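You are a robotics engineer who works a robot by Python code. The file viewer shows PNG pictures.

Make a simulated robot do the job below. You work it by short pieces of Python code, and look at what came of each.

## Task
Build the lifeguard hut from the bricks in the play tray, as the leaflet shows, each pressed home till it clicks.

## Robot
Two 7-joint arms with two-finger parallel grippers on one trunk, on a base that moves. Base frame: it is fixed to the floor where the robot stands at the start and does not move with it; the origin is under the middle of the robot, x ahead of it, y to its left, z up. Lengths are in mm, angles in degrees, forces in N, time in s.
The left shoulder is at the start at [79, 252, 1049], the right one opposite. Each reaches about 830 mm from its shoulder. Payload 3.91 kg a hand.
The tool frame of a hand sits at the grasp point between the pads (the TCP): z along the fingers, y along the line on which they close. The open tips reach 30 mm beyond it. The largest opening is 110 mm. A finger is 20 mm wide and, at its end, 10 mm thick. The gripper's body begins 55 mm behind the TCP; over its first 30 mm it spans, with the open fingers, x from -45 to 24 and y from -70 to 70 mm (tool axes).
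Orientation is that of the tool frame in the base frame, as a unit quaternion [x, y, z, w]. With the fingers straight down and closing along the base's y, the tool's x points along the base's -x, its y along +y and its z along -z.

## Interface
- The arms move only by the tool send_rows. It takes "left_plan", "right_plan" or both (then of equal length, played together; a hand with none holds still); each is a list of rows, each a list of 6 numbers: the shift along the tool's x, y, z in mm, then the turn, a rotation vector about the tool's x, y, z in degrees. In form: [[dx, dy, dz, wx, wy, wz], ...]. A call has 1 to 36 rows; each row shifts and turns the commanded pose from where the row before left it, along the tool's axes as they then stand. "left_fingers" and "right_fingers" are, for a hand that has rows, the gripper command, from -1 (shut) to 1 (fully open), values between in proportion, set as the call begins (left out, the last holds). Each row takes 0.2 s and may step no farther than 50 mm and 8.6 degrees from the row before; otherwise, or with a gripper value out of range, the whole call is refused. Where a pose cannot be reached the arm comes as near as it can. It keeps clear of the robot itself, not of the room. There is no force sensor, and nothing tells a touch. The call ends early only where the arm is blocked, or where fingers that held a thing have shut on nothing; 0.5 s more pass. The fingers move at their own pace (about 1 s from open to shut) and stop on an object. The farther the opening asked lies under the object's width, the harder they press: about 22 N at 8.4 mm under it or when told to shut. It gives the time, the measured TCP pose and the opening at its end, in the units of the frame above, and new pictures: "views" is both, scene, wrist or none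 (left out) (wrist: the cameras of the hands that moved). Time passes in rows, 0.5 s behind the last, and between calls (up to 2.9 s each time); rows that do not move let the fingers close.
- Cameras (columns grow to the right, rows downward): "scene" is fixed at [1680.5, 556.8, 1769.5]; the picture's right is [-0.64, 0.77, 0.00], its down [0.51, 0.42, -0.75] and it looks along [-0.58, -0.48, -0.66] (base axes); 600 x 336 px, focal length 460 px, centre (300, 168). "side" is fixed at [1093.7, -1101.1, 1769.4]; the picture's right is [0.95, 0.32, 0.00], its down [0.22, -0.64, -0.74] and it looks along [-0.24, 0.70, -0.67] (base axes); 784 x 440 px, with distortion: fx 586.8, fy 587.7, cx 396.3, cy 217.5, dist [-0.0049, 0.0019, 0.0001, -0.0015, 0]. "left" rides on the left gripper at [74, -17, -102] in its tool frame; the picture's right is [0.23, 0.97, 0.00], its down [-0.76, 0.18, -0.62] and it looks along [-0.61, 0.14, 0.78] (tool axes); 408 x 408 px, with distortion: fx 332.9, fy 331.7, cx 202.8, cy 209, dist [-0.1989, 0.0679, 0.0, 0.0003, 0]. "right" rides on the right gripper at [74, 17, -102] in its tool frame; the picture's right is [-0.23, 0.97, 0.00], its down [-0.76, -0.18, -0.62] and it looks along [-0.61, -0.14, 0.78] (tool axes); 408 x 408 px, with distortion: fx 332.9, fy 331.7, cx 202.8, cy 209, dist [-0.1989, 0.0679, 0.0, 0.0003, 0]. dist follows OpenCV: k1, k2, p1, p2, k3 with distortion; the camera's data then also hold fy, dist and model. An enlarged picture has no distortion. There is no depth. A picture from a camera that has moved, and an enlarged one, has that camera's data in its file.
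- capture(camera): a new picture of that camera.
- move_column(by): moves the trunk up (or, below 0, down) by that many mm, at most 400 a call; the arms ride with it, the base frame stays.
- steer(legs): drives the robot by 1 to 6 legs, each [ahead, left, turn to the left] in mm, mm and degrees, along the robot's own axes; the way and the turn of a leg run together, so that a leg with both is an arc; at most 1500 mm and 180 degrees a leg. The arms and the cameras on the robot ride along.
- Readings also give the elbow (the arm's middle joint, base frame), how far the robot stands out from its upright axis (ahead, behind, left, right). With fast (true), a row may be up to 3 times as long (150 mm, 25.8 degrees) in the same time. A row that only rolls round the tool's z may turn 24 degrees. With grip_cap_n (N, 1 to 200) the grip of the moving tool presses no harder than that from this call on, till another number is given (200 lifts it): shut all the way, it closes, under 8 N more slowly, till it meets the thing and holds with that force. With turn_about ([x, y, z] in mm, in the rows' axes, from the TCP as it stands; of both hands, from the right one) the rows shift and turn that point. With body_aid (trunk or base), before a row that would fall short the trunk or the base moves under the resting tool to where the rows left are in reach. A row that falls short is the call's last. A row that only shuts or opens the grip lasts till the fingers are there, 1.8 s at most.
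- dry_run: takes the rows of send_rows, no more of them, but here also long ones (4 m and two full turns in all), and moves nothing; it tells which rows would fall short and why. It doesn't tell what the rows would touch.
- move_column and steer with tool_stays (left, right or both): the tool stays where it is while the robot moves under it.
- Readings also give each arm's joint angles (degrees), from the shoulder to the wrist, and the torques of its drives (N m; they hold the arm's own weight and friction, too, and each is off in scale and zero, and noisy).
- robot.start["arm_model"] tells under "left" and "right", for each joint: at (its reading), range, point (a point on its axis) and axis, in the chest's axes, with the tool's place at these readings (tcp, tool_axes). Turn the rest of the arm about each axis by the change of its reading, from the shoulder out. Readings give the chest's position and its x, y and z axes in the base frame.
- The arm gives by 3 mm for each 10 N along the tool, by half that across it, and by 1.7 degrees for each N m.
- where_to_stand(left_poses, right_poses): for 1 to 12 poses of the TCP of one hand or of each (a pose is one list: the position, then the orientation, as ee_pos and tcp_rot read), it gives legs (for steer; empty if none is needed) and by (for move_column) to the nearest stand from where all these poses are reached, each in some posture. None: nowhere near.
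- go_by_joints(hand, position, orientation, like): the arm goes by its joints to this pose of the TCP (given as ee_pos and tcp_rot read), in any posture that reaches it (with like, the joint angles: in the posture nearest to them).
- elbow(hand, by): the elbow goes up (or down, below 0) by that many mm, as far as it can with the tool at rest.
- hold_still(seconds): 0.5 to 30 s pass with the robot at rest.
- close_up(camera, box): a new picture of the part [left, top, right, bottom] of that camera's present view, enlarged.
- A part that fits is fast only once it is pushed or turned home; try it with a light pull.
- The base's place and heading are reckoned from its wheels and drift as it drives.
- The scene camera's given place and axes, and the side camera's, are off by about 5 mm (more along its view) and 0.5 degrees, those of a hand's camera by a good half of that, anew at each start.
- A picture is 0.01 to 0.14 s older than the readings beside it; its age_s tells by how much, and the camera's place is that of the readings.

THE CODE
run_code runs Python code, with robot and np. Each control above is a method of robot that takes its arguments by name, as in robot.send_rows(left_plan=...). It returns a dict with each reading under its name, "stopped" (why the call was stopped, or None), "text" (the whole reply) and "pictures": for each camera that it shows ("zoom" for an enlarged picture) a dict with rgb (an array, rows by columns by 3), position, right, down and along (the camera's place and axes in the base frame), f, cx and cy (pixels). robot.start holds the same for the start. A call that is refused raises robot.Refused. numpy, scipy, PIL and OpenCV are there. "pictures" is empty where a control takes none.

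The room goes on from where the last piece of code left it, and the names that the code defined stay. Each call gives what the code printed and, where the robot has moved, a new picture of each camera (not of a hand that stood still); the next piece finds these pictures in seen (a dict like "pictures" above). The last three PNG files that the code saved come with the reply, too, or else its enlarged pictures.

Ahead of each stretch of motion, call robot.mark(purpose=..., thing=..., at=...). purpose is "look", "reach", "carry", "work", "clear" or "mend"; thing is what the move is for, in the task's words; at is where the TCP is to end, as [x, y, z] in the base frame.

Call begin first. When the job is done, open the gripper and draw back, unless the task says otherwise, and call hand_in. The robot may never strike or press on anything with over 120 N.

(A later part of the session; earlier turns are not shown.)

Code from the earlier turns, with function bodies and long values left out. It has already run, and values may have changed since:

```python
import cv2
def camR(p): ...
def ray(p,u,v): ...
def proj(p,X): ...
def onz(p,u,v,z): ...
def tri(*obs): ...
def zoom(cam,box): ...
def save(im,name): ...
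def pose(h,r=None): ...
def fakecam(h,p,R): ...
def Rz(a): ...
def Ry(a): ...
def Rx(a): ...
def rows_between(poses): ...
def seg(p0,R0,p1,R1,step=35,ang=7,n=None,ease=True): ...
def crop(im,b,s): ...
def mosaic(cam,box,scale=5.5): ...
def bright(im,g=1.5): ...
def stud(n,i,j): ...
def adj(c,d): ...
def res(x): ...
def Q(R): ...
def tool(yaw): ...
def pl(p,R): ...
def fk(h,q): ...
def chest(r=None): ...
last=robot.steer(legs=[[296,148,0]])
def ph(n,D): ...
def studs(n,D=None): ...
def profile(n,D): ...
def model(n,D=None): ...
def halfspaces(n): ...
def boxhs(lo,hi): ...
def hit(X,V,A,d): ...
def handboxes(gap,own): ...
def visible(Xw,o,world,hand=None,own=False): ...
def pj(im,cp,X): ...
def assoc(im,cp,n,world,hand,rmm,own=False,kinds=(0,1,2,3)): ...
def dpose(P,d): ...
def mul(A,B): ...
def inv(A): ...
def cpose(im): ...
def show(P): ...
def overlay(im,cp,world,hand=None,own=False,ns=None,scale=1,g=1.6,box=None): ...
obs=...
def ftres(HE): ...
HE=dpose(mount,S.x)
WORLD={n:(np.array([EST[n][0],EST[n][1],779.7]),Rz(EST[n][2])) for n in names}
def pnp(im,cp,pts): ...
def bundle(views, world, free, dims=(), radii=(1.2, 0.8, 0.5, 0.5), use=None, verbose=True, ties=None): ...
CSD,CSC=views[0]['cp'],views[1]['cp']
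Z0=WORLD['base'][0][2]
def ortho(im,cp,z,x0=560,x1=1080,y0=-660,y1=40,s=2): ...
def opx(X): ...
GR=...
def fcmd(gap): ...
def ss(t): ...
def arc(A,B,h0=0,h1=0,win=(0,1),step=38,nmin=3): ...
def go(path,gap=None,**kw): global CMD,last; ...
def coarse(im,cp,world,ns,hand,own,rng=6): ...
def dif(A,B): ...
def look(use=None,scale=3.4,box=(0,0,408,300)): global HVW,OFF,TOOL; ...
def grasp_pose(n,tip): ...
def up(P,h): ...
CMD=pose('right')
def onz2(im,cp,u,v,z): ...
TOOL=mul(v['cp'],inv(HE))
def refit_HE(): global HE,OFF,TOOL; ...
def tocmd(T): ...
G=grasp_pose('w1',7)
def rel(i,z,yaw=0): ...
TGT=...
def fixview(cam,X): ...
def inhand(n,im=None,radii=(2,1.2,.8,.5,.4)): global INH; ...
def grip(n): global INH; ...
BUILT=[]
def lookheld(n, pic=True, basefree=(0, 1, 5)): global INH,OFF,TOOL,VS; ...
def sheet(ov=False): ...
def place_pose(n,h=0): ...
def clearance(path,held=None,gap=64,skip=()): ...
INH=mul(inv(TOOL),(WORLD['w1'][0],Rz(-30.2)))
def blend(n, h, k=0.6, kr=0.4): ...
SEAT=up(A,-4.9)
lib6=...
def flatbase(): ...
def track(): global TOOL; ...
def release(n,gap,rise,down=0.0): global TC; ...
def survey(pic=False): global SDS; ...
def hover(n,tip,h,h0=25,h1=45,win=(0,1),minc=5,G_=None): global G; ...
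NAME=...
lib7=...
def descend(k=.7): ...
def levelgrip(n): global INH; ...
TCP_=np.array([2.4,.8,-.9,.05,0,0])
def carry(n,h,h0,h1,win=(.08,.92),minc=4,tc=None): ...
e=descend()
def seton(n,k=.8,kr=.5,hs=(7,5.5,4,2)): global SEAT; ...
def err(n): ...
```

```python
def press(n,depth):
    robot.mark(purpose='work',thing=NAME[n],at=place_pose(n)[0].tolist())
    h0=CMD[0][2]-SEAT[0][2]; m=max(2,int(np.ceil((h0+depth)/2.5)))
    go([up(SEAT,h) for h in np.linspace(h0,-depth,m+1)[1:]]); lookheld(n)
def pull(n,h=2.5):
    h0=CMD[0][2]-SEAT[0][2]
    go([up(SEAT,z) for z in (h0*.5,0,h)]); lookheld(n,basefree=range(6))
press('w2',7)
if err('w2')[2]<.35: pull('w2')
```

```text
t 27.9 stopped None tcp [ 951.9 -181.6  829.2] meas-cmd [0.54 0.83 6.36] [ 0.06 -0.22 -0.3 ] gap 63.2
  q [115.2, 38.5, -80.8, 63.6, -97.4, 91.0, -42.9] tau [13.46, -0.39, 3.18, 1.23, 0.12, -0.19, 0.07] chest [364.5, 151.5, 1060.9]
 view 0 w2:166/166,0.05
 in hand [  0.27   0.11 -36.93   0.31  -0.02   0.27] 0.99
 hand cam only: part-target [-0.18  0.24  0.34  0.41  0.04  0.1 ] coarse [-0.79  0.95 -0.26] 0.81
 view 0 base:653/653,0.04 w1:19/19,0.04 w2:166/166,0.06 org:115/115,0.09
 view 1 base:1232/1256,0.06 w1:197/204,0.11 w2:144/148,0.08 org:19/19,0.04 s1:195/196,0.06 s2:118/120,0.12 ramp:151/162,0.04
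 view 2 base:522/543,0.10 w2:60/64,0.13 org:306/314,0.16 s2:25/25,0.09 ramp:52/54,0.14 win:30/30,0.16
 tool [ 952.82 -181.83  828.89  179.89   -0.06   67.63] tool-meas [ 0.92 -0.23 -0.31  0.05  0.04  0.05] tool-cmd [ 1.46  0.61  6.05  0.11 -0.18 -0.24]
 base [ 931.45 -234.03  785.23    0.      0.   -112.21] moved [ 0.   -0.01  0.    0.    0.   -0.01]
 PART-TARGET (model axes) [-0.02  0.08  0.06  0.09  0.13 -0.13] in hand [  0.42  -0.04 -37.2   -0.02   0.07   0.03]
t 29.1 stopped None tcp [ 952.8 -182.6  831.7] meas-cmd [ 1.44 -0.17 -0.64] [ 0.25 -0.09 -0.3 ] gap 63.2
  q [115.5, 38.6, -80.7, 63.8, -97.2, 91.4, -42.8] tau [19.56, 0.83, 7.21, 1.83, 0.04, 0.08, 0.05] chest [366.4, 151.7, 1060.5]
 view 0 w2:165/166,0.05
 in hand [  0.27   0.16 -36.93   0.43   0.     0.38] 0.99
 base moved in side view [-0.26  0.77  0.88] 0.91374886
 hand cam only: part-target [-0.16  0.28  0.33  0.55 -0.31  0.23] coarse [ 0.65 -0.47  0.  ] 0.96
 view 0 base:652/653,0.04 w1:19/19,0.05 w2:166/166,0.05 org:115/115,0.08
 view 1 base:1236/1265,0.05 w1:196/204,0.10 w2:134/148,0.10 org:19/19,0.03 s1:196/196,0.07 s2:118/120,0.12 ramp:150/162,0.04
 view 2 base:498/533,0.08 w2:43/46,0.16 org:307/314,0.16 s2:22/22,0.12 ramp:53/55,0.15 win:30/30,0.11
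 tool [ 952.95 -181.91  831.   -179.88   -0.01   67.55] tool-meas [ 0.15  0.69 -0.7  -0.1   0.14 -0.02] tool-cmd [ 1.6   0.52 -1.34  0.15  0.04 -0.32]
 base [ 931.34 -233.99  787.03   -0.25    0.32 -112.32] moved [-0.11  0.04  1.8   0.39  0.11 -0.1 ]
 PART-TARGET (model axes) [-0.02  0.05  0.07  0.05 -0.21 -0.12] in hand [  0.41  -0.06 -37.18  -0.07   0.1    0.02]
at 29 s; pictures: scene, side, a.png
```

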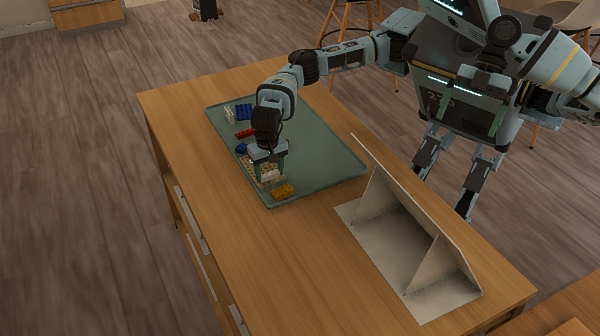

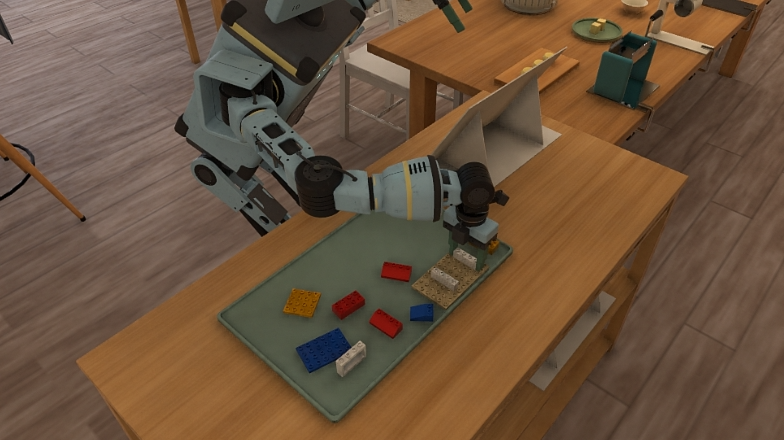

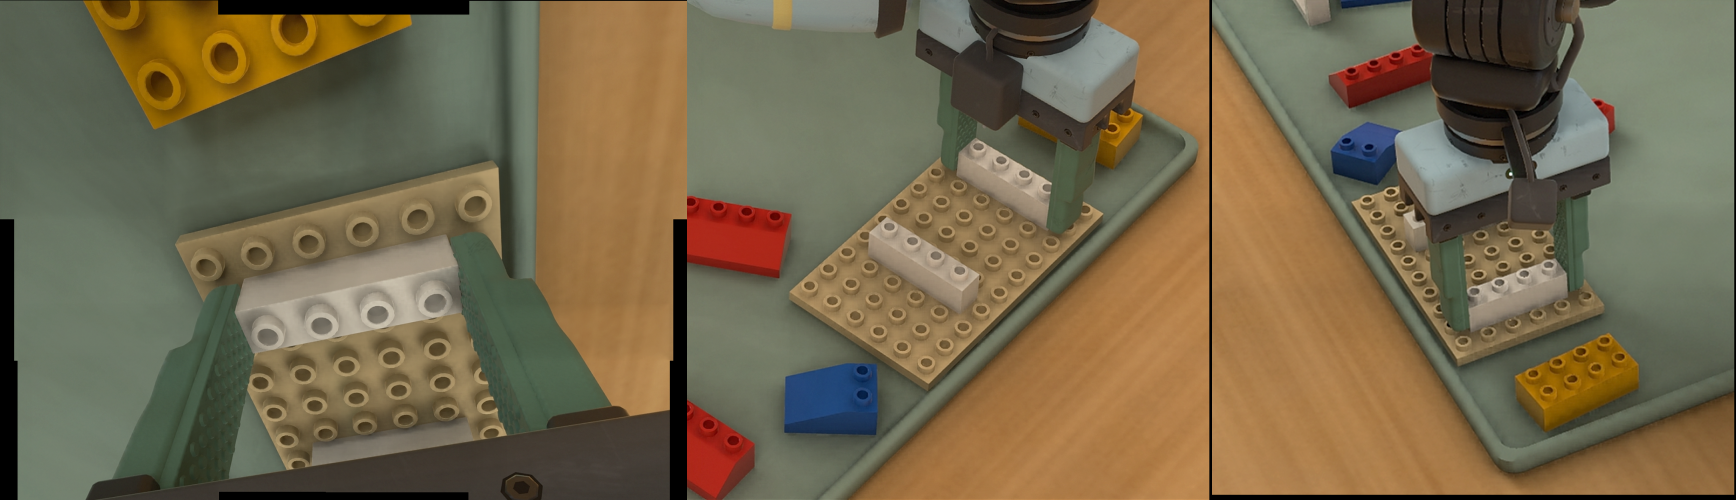

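```python
GR['deck']=(90,0,110)
release('w2',110,24)
hover('deck',1.2,20,h0=50,h1=100)
```

```text
t 29.6 stopped None tcp [ 952.4 -182.1  829.7] meas-cmd [ 1.04  0.33 -0.14] [ 0.09 -0.06 -0.3 ] gap 63.2
  q [115.3, 38.5, -80.8, 63.7, -97.4, 91.2, -42.7] tau [18.56, 0.02, 6.58, 1.31, -0.03, -0.07, 0.05] chest [366.4, 151.7, 1060.5]
t 31.5 stopped None tcp [ 950.9 -182.1  854. ] meas-cmd [-0.46  0.33  0.16] [-0.   -0.13 -0.04] gap 110.0
  q [117.4, 38.9, -80.2, 64.4, -96.8, 93.8, -42.9] tau [19.73, -0.43, 6.99, 1.66, 0.06, 0.03, 0.05] chest [366.3, 151.7, 1060.5]
 clearance w2:24.6 w2:26.3 w2:28.2 w2:31.1 w2:34.8 w2:42.9 w1:45.6 w1:49.4 w1:54.3 ramp:61.8 ramp:61.1 s2:57.8 s2:52.4 s2:45.1 win:33.4 win:25.7 win:25.1 deck:20.1 deck:12.5
t 35.7 stopped None tcp [ 744.2 -500.9  837.9] meas-cmd [ 1.13 -0.62  0.67] [ 0.08  0.19 -0.01] gap 110.0
  q [110.9, 84.8, -80.1, 76.9, -90.6, 87.7, -148.5] tau [8.8, 3.12, 7.49, 0.8, -0.03, 0.12, 0.11] chest [365.5, 151.4, 1059.1]
 view 0 red:34/34,0.06 deck:732/734,0.03 win:68/68,0.07
 coarse [ 1.07 -0.76  1.  ] 1.0 tool [ 742.61 -499.39  836.7  -179.82   -0.19  140.69] tool-meas [-1.59  1.51 -1.2   0.06  0.11  0.06] tool-cmd [-0.46  0.9  -0.53  0.13  0.31  0.05] mount [  75.2    16.53 -100.25  -38.58    0.12  103.05]
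 tool-grasp [-2.05  0.38 20.27 -0.01  0.26  0.37]
at 36 s; pictures: scene, right, side, a.png
```

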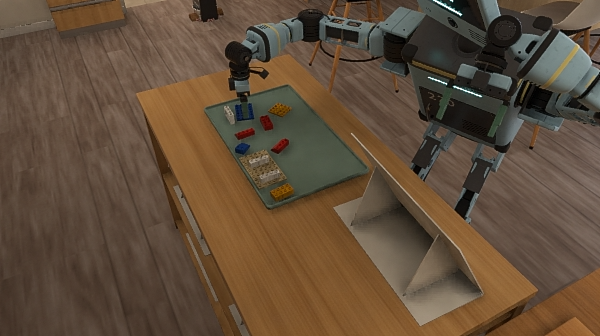

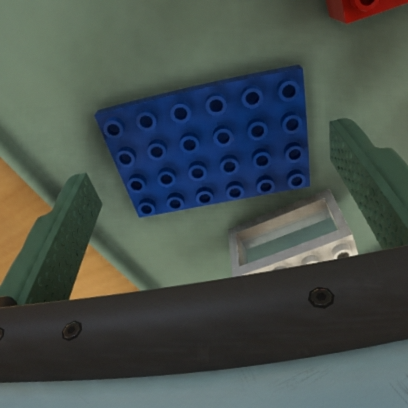

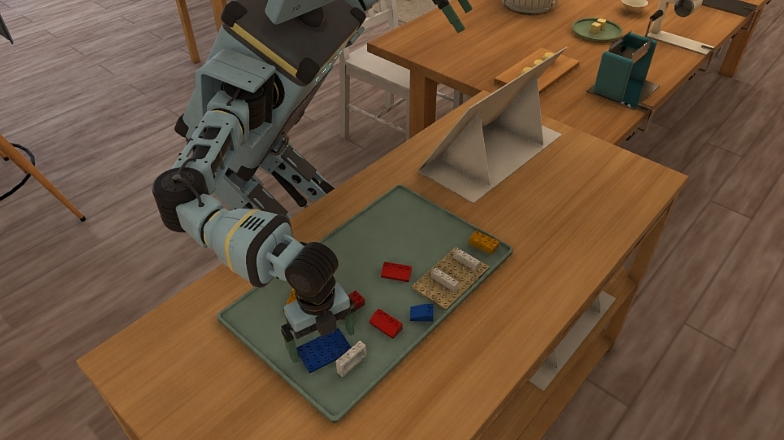

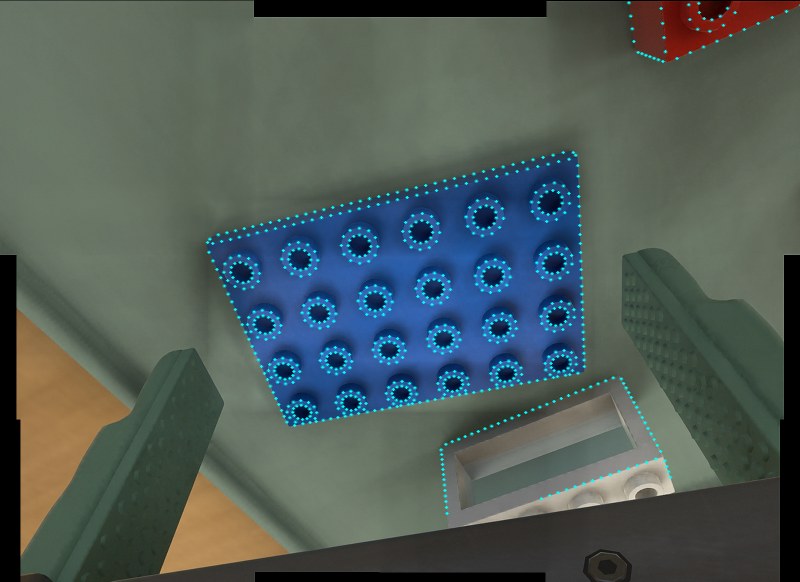

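```python
zw=zoom('right',[220,170,370,290]); save(cv2.resize(bright(zw['rgb'],1.3),None,fx=2,fy=2,interpolation=cv2.INTER_CUBIC),'w.png')
zw_cp=HVW['cp']
G=up(G,.2)
e=descend(); assert np.linalg.norm(e[:2])<2 and abs(e[2])<1
levelgrip('deck')
```

```text
t 36.6 stopped None tcp [ 745.1 -500.7  816.3] meas-cmd [ 0.6  -0.15 -0.87] [ 0.18  0.26 -0.01] gap 109.7
  q [108.8, 84.2, -81.0, 76.2, -90.2, 84.7, -148.6] tau [8.32, 3.9, 7.19, 1.34, 0.23, -0.08, 0.06] chest [365.4, 151.4, 1059.1]
 view 0 red:29/29,0.07 deck:728/730,0.03 win:39/41,0.08
 coarse [-0.94  1.25 -1.24] 0.99 tool [ 743.78 -499.89  817.76 -179.83   -0.15  140.6 ] tool-meas [-1.32  0.81  1.46 -0.08  0.12  0.11] tool-cmd [-0.73  0.66  0.6   0.1   0.37  0.1 ] mount [  73.9    16.52 -104.47  -38.66    0.    103.06]
 tool-grasp [-0.89 -0.12  1.13 -0.04  0.22  0.27]
Traceback (most recent call last):
  File "code34", line 5, in <module>
    e=descend(); assert np.linalg.norm(e[:2])<2 and abs(e[2])<1
                        ^^^^^^^^^^^^^^^^^^^^^^^^^^^^^^^^^^^^^^^
AssertionError
at 37 s; pictures: scene, right, side, w.png
```

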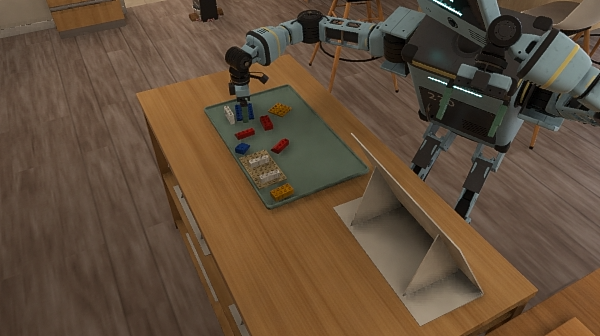

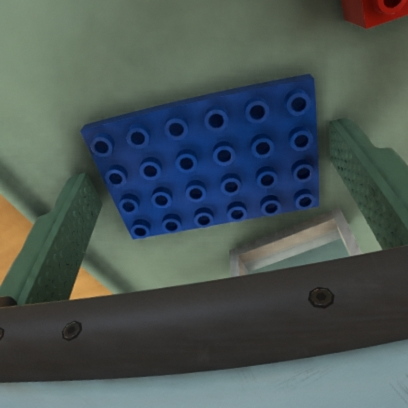

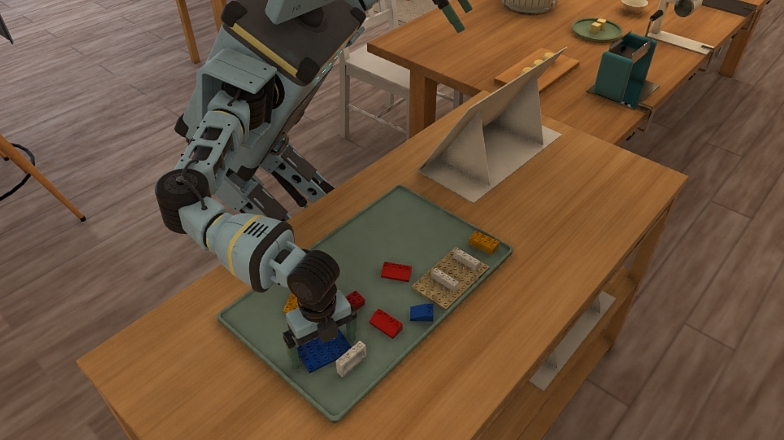

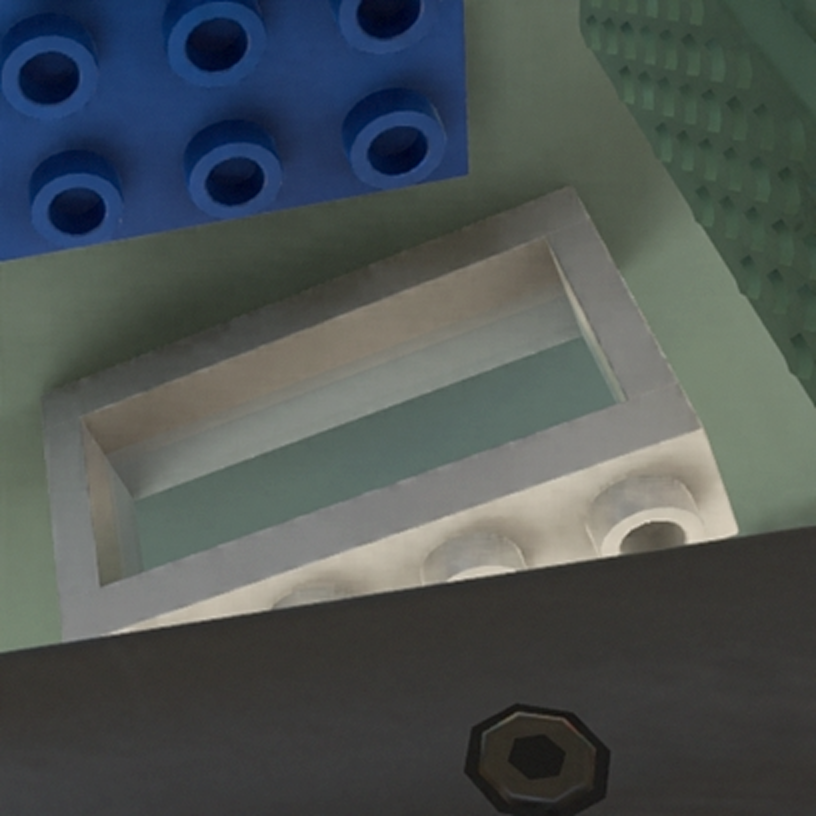

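```python
def fingerov(w,gap,sc_=2,half=170):
    out=cv2.resize(bright(w['im']['rgb'],1.5),None,fx=sc_,fy=sc_,interpolation=cv2.INTER_CUBIC)
    for sy in(-1,1):
        X=np.array([[sx*10,sy*(gap/2+t),30] for sx in(-1,1) for t in(0,10)])@TOOL[1].T+TOOL[0]
        for u in (pj(w['im'],w['cp'],X)+.5)*sc_-.5: cv2.circle(out,(int(u[0]*16),int(u[1]*16)),24,(255,0,255),-1,cv2.LINE_AA,4)
    return out
tipc=TOOL[0]-[0,0,30]
a=fingerov(fixview('side',tipc),110); b=fingerov(fixview('scene',tipc),110)
def cc(a,w,h): H_,W_=a.shape[:2]; return a[H_//2-h:H_//2+h,W_//2-w:W_//2+w]
save(np.hstack([cc(a,480,320),cc(b,280,320)]),'a.png')
```

```text
at 37 s; pictures: a.png
```

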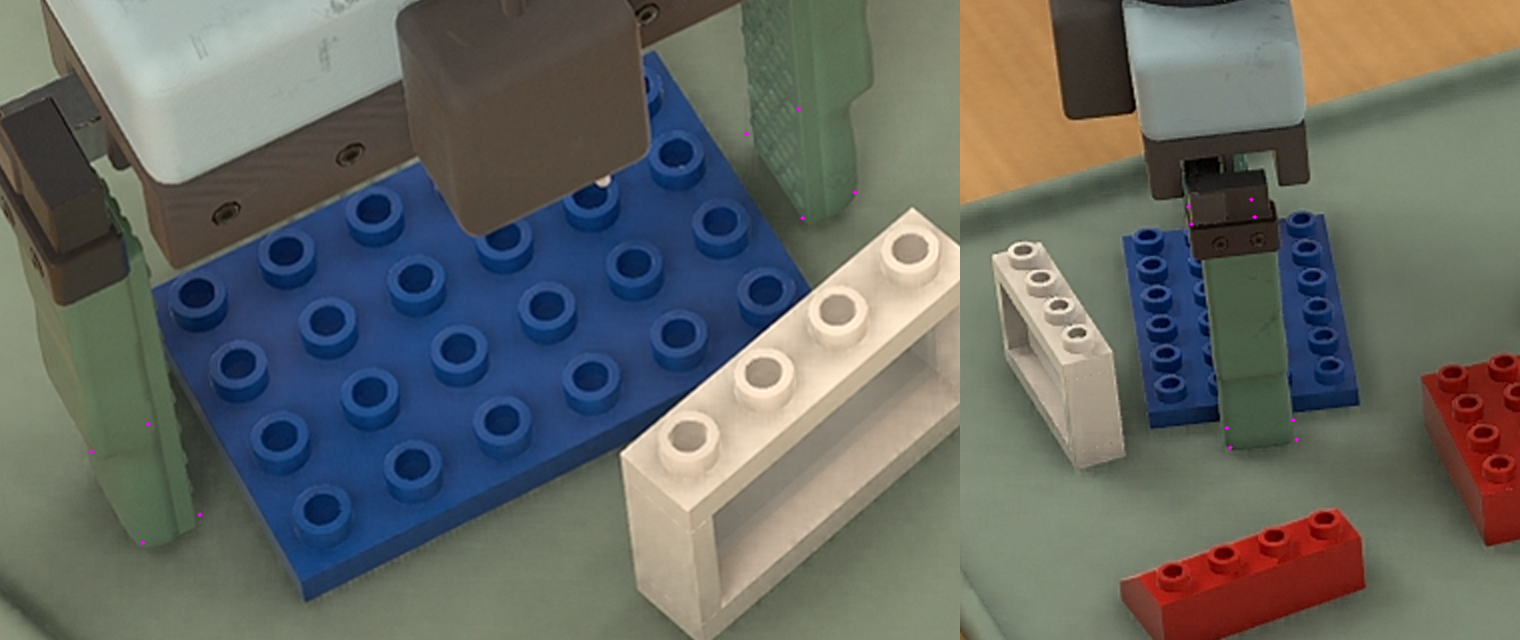

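```python
obs=[(k,(X[0],np.sign(X[1])*55.96,X[2]),uv) for k,X,uv in obs]
refit_HE(); print(show(HE),show(TOOL),TOOL[0][2]-30-Z0)
TCP_=np.array([1.2,-0.5,-3.2,.05,0,-.1])
INH=mul(inv(TOOL),WORLD['deck'])
go([up(CMD,2.0)],gap=110); v=look(); print('tip height',TOOL[0][2]-30-Z0)
assert 0.1<TOOL[0][2]-30-Z0<1.8
levelgrip('deck')
save(overlay(v['im'],v['cp'],WORLD,v['hand'],True,g=1.3,scale=.5),'a.png')
```

```text
HE change [ 1.33  0.42 -2.25] [ 0.1  -0.   -0.07] res px [-1.03 -2.5   1.91  1.29 -0.6  -3.01 -0.12  4.64]
   [ 1.1  -0.36 -2.26  0.06  0.04 -0.05] [ 1.1  -0.36 -2.26  0.06  0.04 -0.05]
   [ 0.41 -0.73 -3.19  0.1  -0.1  -0.08] [ 2.96 -0.76 -3.02  0.04  0.15 -0.14]
   [ 0.51  0.1  -2.01 -0.08 -0.11  0.03] [ 1.67  1.38 -2.39  0.17 -0.12  0.26]
   [ 1.2  -0.36 -2.04  0.01  0.06  0.12] [ 2.68  0.79 -2.89 -0.06  0.27  0.16]
   [-0.54  0.53 -2.44 -0.04 -0.03  0.03] [ 2.01 -0.43 -3.32  0.   -0.19 -0.12]
   [-0.03 -0.64 -2.34 -0.01 -0.06 -0.12] [ 1.47 -0.33 -2.87  0.23  0.11  0.02]
   [ 0.97 -0.11 -3.11 -0.06  0.06 -0.03] [ 1.57  0.1  -0.16 -0.06 -0.16  0.01]
   [ 0.82 -0.82 -1.78 -0.12  0.03 -0.05] [ 1.52  0.1   1.27 -0.05 -0.28 -0.01]
   [-0.97 -0.57 -2.9   0.09  0.16 -0.02] [ 1.52 -0.25 -4.05  0.03  0.04  0.02]
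   [ 0.64  0.59 -3.27  0.02  0.05  0.05] [ 0.41 -0.52 -3.5  -0.07  0.17  0.06]
   [ 0.41 -0.69 -2.11  0.07 -0.01  0.  ] [ 1.47  0.02 -3.37 -0.02  0.25  0.03]
   [ 0.53 -0.47 -3.73  0.1   0.07  0.06] [ 0.16 -0.37 -3.3   0.   -0.15 -0.15]
   [-0.03  0.37 -1.26  0.07 -0.01  0.11] [ 0.71 -0.5  -1.8   0.07 -0.13 -0.35]
   [ 0.12 -1.31 -2.59  0.01 -0.06 -0.01] [ 0.66 -0.48  3.77  0.07 -0.28 -0.31]
   [-0.66 -0.4  -2.98 -0.14  0.05 -0.09] [ 0.78 -0.57 -3.62  0.11 -0.05 -0.38]
   [-0.8   0.42 -3.48  0.13  0.05 -0.  ] [ 0.34 -0.2  -2.81  0.21  0.24 -0.01]
   [-0.53 -0.28 -0.82 -0.    0.05  0.04] [ 0.06 -0.43 -1.68  0.18  0.31  0.04]
[  76.54   15.49 -100.12  -38.56    0.28  103.35] [ 744.57 -500.98  815.48 -179.92   -0.15  140.53] 0.24774010015948988
t 37.3 stopped None tcp [ 745.4 -499.5  819.4] meas-cmd [0.9  1.05 0.23] [0.07 0.3  0.14] gap 109.9
  q [108.9, 84.2, -80.8, 76.3, -90.2, 85.0, -148.4] tau [9.3, 4.52, 7.69, 1.06, -0.08, 0.1, 0.08] chest [365.5, 151.4, 1059.1]
 view 0 red:31/31,0.06 deck:727/730,0.03 win:39/41,0.07
 coarse [ 0.06 -0.74  0.5 ] 0.98 tool [ 745.34 -499.96  816.45 -179.96   -0.16  140.57] tool-meas [-0.06 -0.46 -2.95  0.14  0.01 -0.06] tool-cmd [ 0.84  0.58 -2.72  0.21  0.3   0.08] mount [  73.28   15.9  -101.85  -38.47    0.02  103.24]
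tip height 1.2141098905906347
t 38.2 stopped None tcp [ 745.3 -499.6  819.5] meas-cmd [0.8  0.95 0.33] [0.07 0.3  0.14] gap 95.0
  q [108.9, 84.2, -80.8, 76.3, -90.2, 85.0, -148.4] tau [9.15, 4.0, 7.48, 0.88, -0.01, 0.07, 0.01] chest [365.5, 151.4, 1059.1]
 view 0 deck:704/710,0.03
 in hand [ -0.6    0.07 -31.39   0.22   0.11 -90.16] 1.0
 held part [ 744.84 -499.49  785.06    0.06    0.07 -129.59]
at 38 s; pictures: scene, right, side, a.png
```

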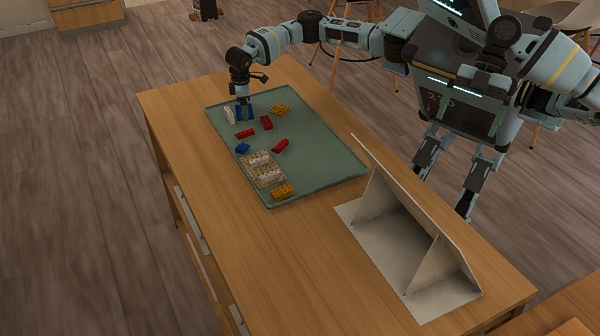

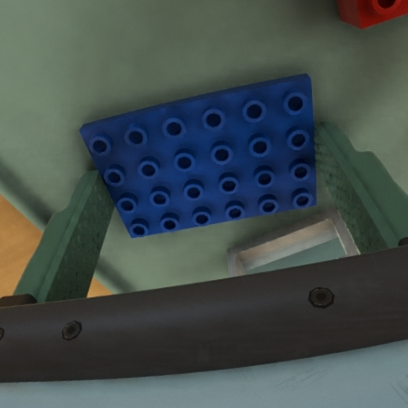

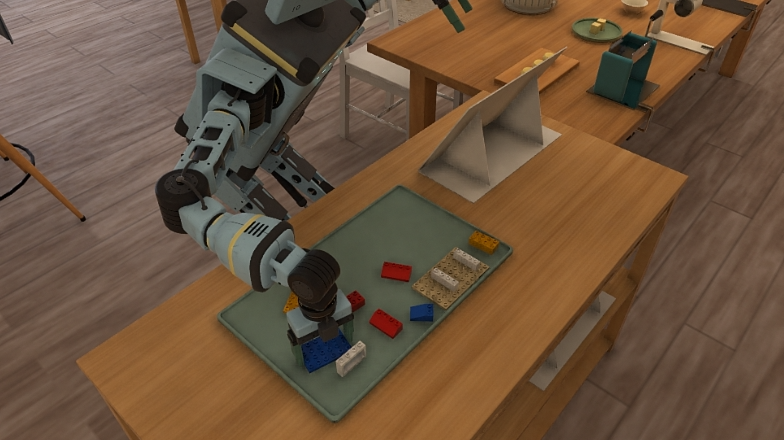

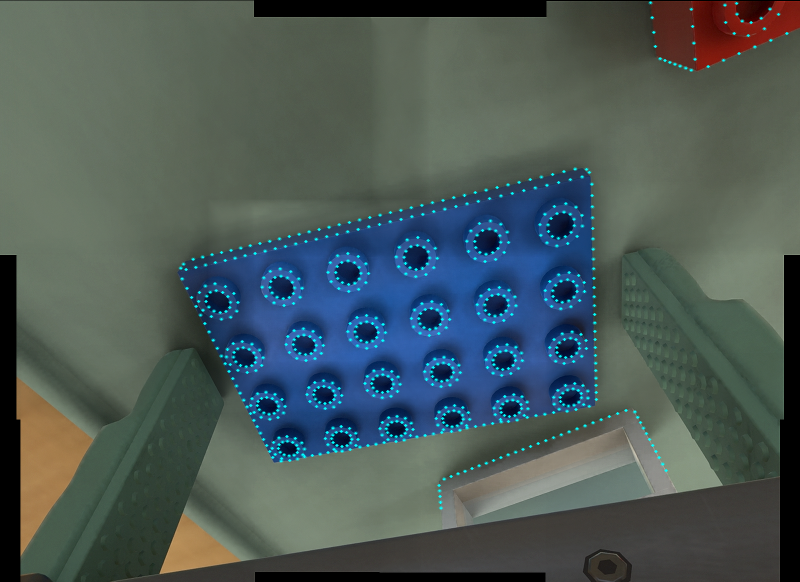

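```python
carry('deck',10,140,60,win=(.25,.9),minc=4,tc=np.array([1.5,-.5,-3.2,.05,.1,0]))
```

```text
clearance win:10.4 win:9.6 win:8.8 win:14 win:24.1 win:36 win:45.7 win:53.9 s2:68.9 w1:60.5 w1:53.3 w1:45.7 w1:37.2 w1:28.3 w2:19.8 w1:12.3 w1:6.1
t 42.1 stopped None tcp [ 937.6 -220.3  855.7] meas-cmd [ 1.06 -1.3   0.45] [0.21 0.25 0.01] gap 95.0
  q [118.3, 43.9, -81.9, 66.7, -94.8, 93.3, -135.4] tau [18.55, 0.7, 7.06, 2.01, 0.06, 0.07, 0.05] chest [366.1, 150.9, 1059.5]
 view 0 deck:699/711,0.03
 in hand [ -0.65   0.08 -31.35   0.25   0.11 -90.14] 1.0
 hand cam only: part-target [-0.24 -0.25 10.14 -0.07  0.21  0.03] coarse [-0.7  -0.98 -0.01] 0.96
 view 0 base:622/630,0.06 w1:31/32,0.05 w2:32/32,0.04 org:79/79,0.10 s1:58/58,0.08 ramp:116/128,0.05 deck:697/710,0.04
 view 1 base:933/949,0.06 w1:85/86,0.12 w2:37/37,0.15 org:171/171,0.08 s1:191/191,0.06 s2:98/99,0.12 ramp:152/162,0.06 deck:346/347,0.05
 view 2 base:704/750,0.09 w1:28/30,0.17 w2:90/90,0.13 org:311/314,0.12 s1:62/63,0.11 s2:43/43,0.09 ramp:124/135,0.08 deck:351/366,0.09 win:34/34,0.10
 tool [ 938.31 -219.46  852.3   179.94   -0.39  157.9 ] tool-meas [ 0.71  0.84 -3.4   0.03  0.02  0.05] tool-cmd [ 1.78 -0.47 -2.95  0.23  0.27  0.05]
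 base [ 931.59 -234.17  785.23    0.      0.   -112.27] moved [ 0.25 -0.18  0.    0.    0.    0.05]
 PART-TARGET (model axes) [-0.27 -0.19 10.09 -0.12  0.16  0.02] in hand [ -0.63   0.08 -31.37   0.26   0.1  -90.15]
at 42 s; pictures: scene, right, side, a.png
```

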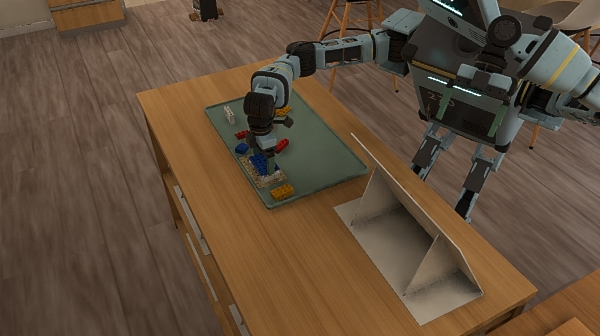

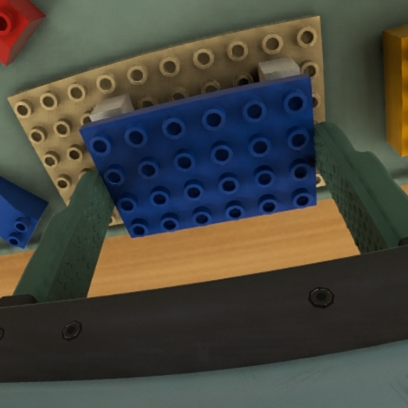

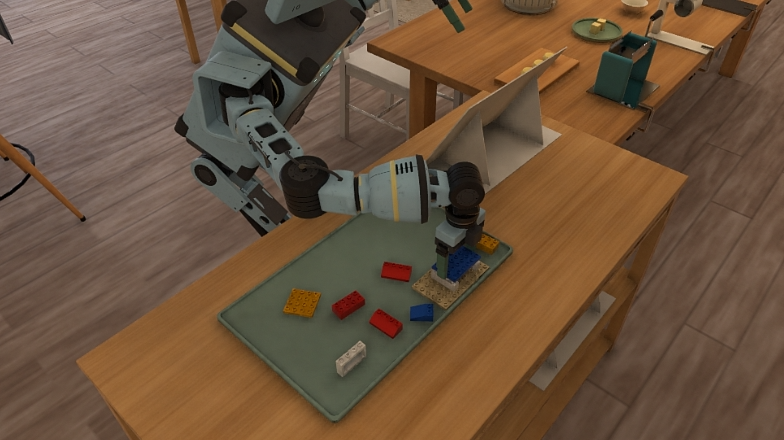

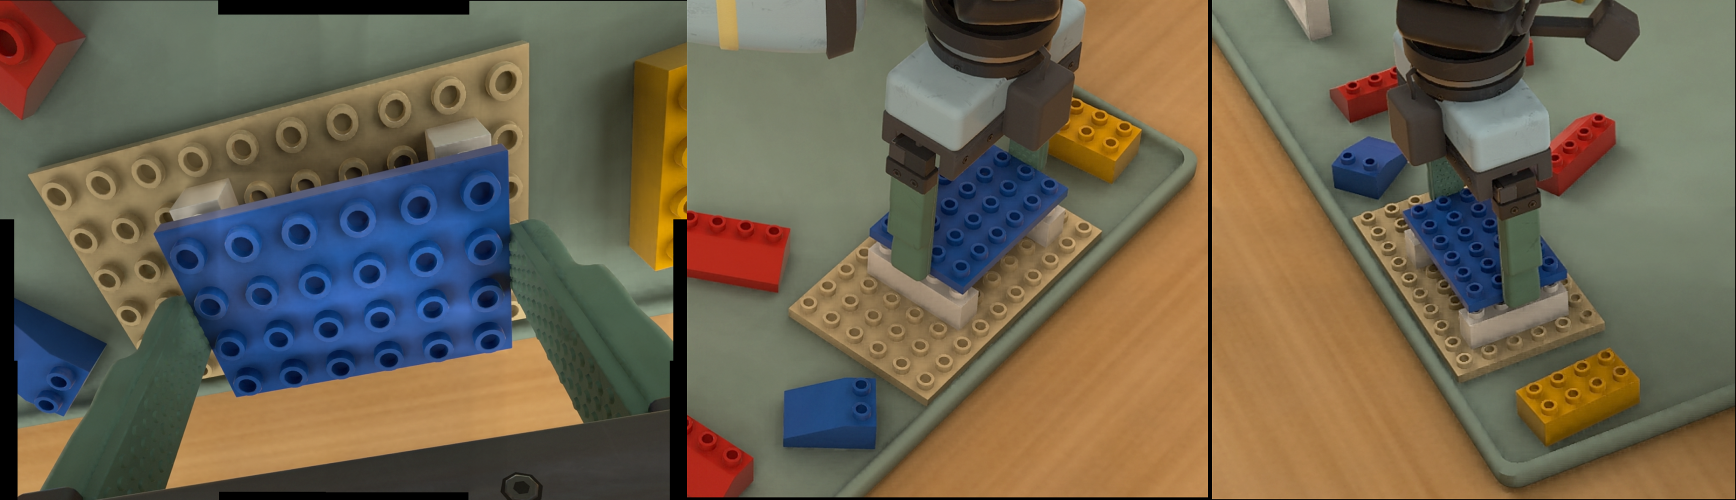

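```python
def engaged(n):
    e=err(n); return np.hypot(e[0],e[1])<.35 and e[2]<4.0 and abs(e[3:]).max()<.8
seton('deck')
if engaged('deck'): press('deck',8)
```

```text
t 43.1 stopped None tcp [ 936.4 -219.   849.7] meas-cmd [-0.18  0.2   2.54] [ 0.31  0.28 -0.09] gap 95.0
  q [117.7, 43.9, -82.0, 66.6, -95.0, 92.6, -135.4] tau [17.63, 0.26, 6.61, 1.56, 0.04, -0.05, 0.01] chest [366.1, 150.9, 1059.5]
 view 0 deck:702/711,0.03
 in hand [ -0.64   0.09 -31.36   0.26   0.12 -90.13] 1.0
 hand cam only: part-target [ 0.02 -0.06  3.64 -0.01  0.19 -0.01] coarse [-0.53  0.88 -0.74] 0.93
 view 0 base:616/622,0.05 w1:28/29,0.08 w2:29/29,0.05 org:68/68,0.10 s1:48/48,0.09 ramp:113/125,0.03 deck:700/710,0.03
 view 1 base:916/927,0.06 w1:72/73,0.09 w2:32/32,0.20 org:161/161,0.08 s1:190/191,0.07 s2:105/105,0.12 ramp:152/162,0.06 deck:346/347,0.06
 view 2 base:698/735,0.09 w1:27/28,0.13 w2:66/68,0.13 org:306/314,0.15 s1:41/41,0.09 s2:39/39,0.10 ramp:119/129,0.10 deck:345/360,0.10 win:31/31,0.13
 tool [ 938.24 -219.51  845.83  179.95   -0.31  157.85] tool-meas [ 1.84 -0.51 -3.87 -0.02 -0.04  0.11] tool-cmd [ 1.65 -0.31 -1.33  0.29  0.23  0.01]
 base [ 931.5  -233.94  785.23    0.      0.   -112.26] moved [-0.09  0.23  0.    0.    0.    0.  ]
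 PART-TARGET (model axes) [-0.01 -0.04  3.65 -0.04  0.14 -0.03] in hand [ -0.64   0.09 -31.35   0.27   0.1  -90.14]
t 44.1 stopped None tcp [ 938.1 -219.1  847.9] meas-cmd [ 1.52  0.1  10.74] [ 0.1  -0.15 -0.09] gap 95.0
  q [117.5, 43.9, -82.0, 66.6, -95.4, 92.2, -135.4] tau [9.31, -1.33, 2.09, 1.2, 0.17, -0.52, 0.04] chest [364.9, 152.0, 1060.4]
 view 0 deck:702/711,0.03
 in hand [ -0.64   0.07 -31.36   0.27   0.11 -90.14] 1.0
 hand cam only: part-target [ 0.02 -0.03  2.9   0.37  0.16 -0.02] coarse [1.2  0.61 0.51] 0.92
 view 0 base:617/623,0.05 w1:28/29,0.06 w2:29/29,0.06 org:66/67,0.10 s1:46/46,0.10 ramp:112/123,0.05 deck:700/710,0.03
 view 1 base:908/919,0.06 w1:71/72,0.12 w2:29/30,0.17 org:165/165,0.07 s1:191/191,0.07 s2:106/106,0.11 ramp:152/162,0.06 deck:346/348,0.07
 view 2 base:698/739,0.10 w1:28/28,0.09 w2:65/67,0.15 org:309/314,0.14 s1:34/34,0.05 s2:40/40,0.11 ramp:122/132,0.11 deck:350/363,0.11 win:28/29,0.12
 tool [ 938.08 -219.44  845.1   179.97    0.07  157.83] tool-meas [-0.02 -0.34 -2.8   0.02  0.04  0.09] tool-cmd [ 1.5  -0.24  7.94  0.13 -0.11  0.  ]
 base [ 931.5  -233.95  785.23    0.      0.   -112.27] moved [ 0.   -0.02  0.    0.    0.   -0.01]
 PART-TARGET (model axes) [-0.01 -0.01  2.91  0.34  0.08 -0.06] in hand [ -0.64   0.07 -31.35   0.27   0.06 -90.16]
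at 44 s; pictures: scene, right, side, a.png
```

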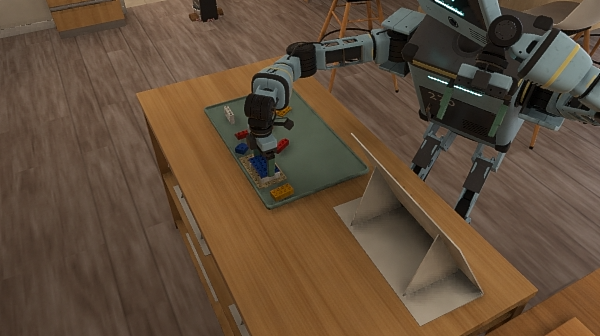

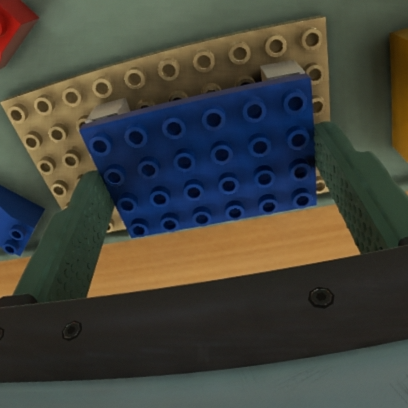

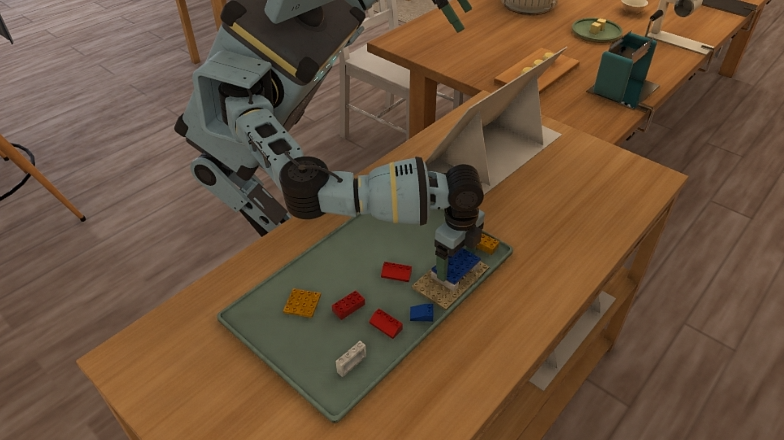

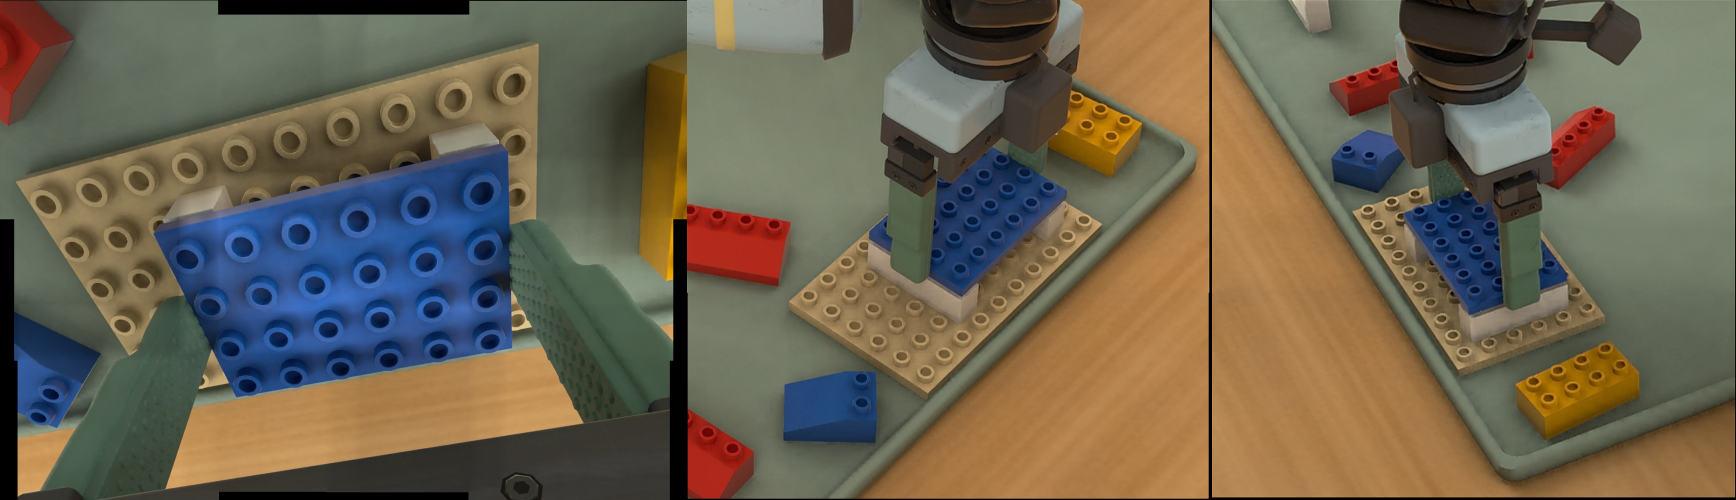

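```python
press('deck',13)
```

```text
t 44.7 stopped None tcp [ 937.6 -219.2  845.7] meas-cmd [ 1.02  0.   13.54] [-0.03 -0.24  0.02] gap 95.0
  q [117.2, 43.9, -82.0, 66.8, -95.5, 91.8, -135.3] tau [6.9, -2.18, 0.59, 1.78, 0.53, -0.61, 0.12] chest [364.8, 151.9, 1060.4]
 view 0 deck:699/708,0.04
 in hand [ -0.66   0.06 -31.27  -0.01   0.04 -90.14] 1.0
 hand cam only: part-target [-0.01 -0.    0.09  0.2   0.17  0.  ] coarse [ 0.02 -0.51  0.25] 0.85
 view 0 base:620/628,0.05 w1:27/28,0.10 w2:28/28,0.04 org:51/52,0.09 s1:40/40,0.08 ramp:110/119,0.05 deck:698/708,0.04
 view 1 base:899/914,0.06 w1:71/71,0.14 w2:29/29,0.20 org:157/157,0.08 s1:189/191,0.07 s2:106/106,0.11 ramp:152/162,0.05 deck:348/349,0.05
 view 2 base:693/740,0.10 w1:28/28,0.18 w2:65/66,0.18 org:307/314,0.13 s1:27/27,0.05 s2:35/35,0.10 ramp:120/129,0.11 deck:352/364,0.09 win:28/29,0.13
 tool [ 938.03 -219.42  842.2   179.88    0.2   157.87] tool-meas [ 0.43 -0.22 -3.5   0.19 -0.02  0.02] tool-cmd [ 1.44 -0.21 10.04  0.16 -0.27  0.04]
 base [ 931.49 -233.92  785.23    0.      0.   -112.26] moved [-0.01  0.03  0.    0.    0.    0.01]
 PART-TARGET (model axes) [-0.03 -0.    0.11  0.19  0.13 -0.01] in hand [ -0.66   0.07 -31.26  -0.     0.02 -90.15]
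at 45 s; pictures: scene, side, a.png
```

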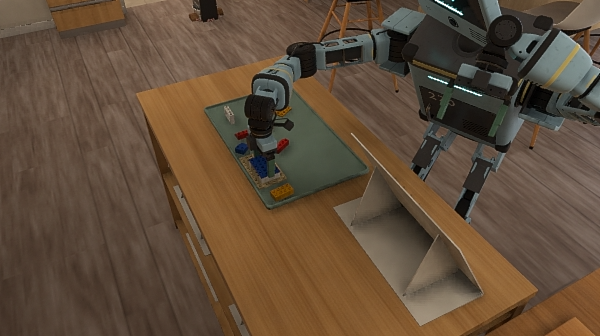

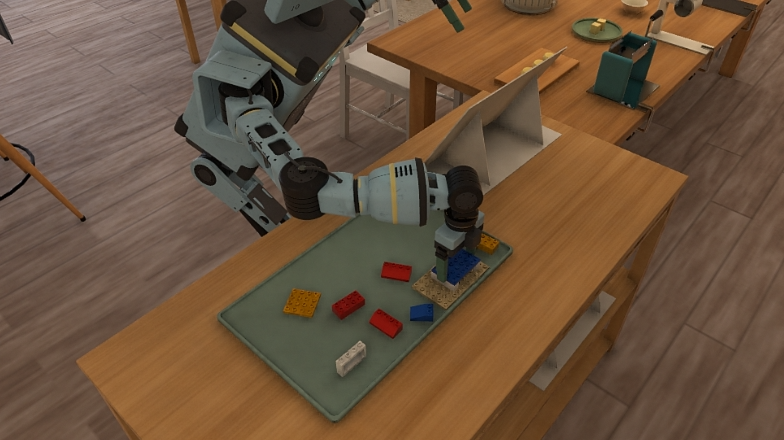

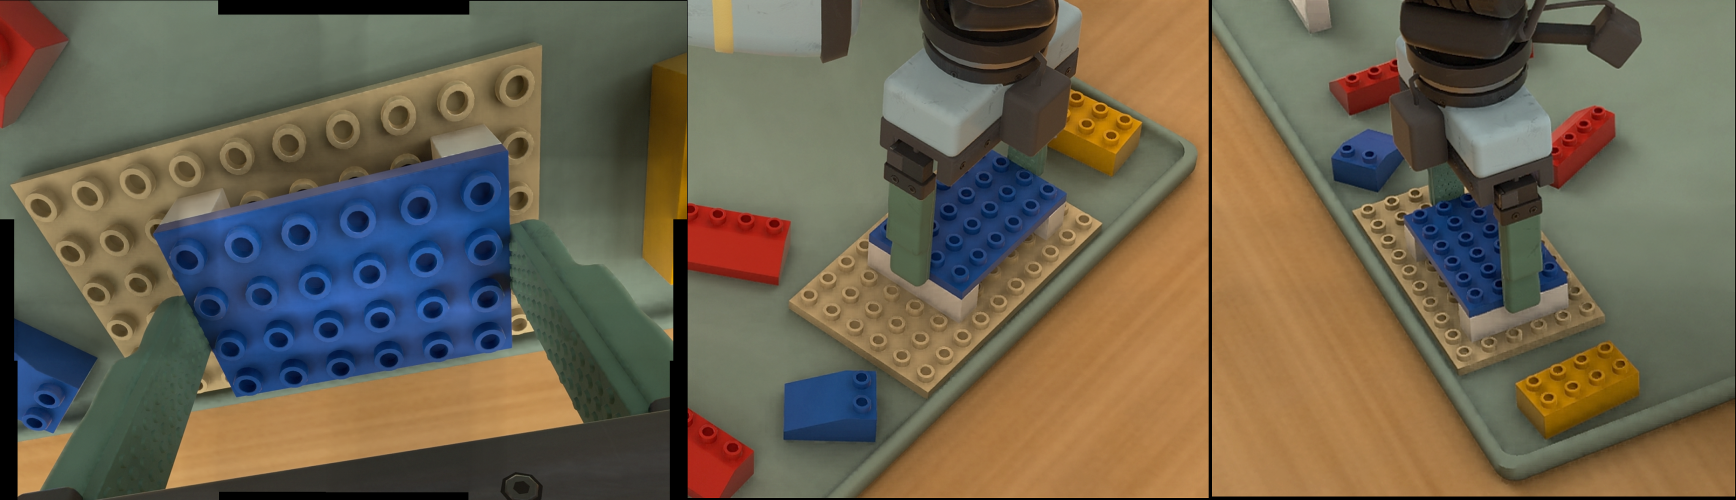

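```python
go([up(SEAT,h) for h in(-17,-17,-10,-4,0,3)]); lookheld('deck',basefree=range(6))
```

```text
t 46.3 stopped None tcp [ 937.  -218.7  847.5] meas-cmd [ 0.42  0.5  -0.66] [0.28 0.16 0.15] gap 95.0
  q [117.5, 44.0, -81.8, 66.9, -95.2, 92.6, -135.2] tau [19.04, 0.9, 7.18, 1.64, 0.0, 0.05, 0.06] chest [366.1, 152.2, 1059.8]
 view 0 deck:696/710,0.03
 in hand [ -0.67   0.07 -31.03  -0.34  -0.06 -90.12] 1.0
 base moved in side view [-0.53  1.54  1.77] 0.80371565
 hand cam only: part-target [ 0.   -0.09  0.13  0.46  0.02 -0.01] coarse [-1.02  0.73 -0.99] 0.96
 view 0 base:621/627,0.05 w1:27/28,0.10 w2:28/28,0.06 org:68/68,0.16 s1:47/47,0.22 ramp:112/123,0.08 deck:697/710,0.03
 view 1 base:905/916,0.05 w1:70/71,0.12 w2:29/29,0.20 org:167/167,0.06 s1:191/191,0.06 s2:106/106,0.12 ramp:151/162,0.08 deck:348/349,0.05
 view 2 base:695/742,0.09 w1:28/28,0.15 w2:65/66,0.16 org:308/314,0.13 s1:34/34,0.05 s2:41/41,0.10 ramp:123/132,0.12 deck:348/364,0.08 win:30/30,0.08
 tool [ 938.03 -218.98  845.23 -179.94   -0.21  157.84] tool-meas [ 1.03 -0.28 -2.27 -0.13  0.01 -0.14] tool-cmd [ 1.45  0.22 -2.93  0.15  0.17  0.01]
 base [ 930.94 -233.41  788.62   -0.75   -0.09 -112.25] moved [-0.55  0.51  3.39  0.21  0.73  0.01]
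 PART-TARGET (model axes) [-0.03  0.02 -0.05  0.21 -0.04 -0.03] in hand [ -0.63   0.06 -31.09  -0.34  -0.07 -90.12]
at 46 s; pictures: scene, right, side, a.png
```

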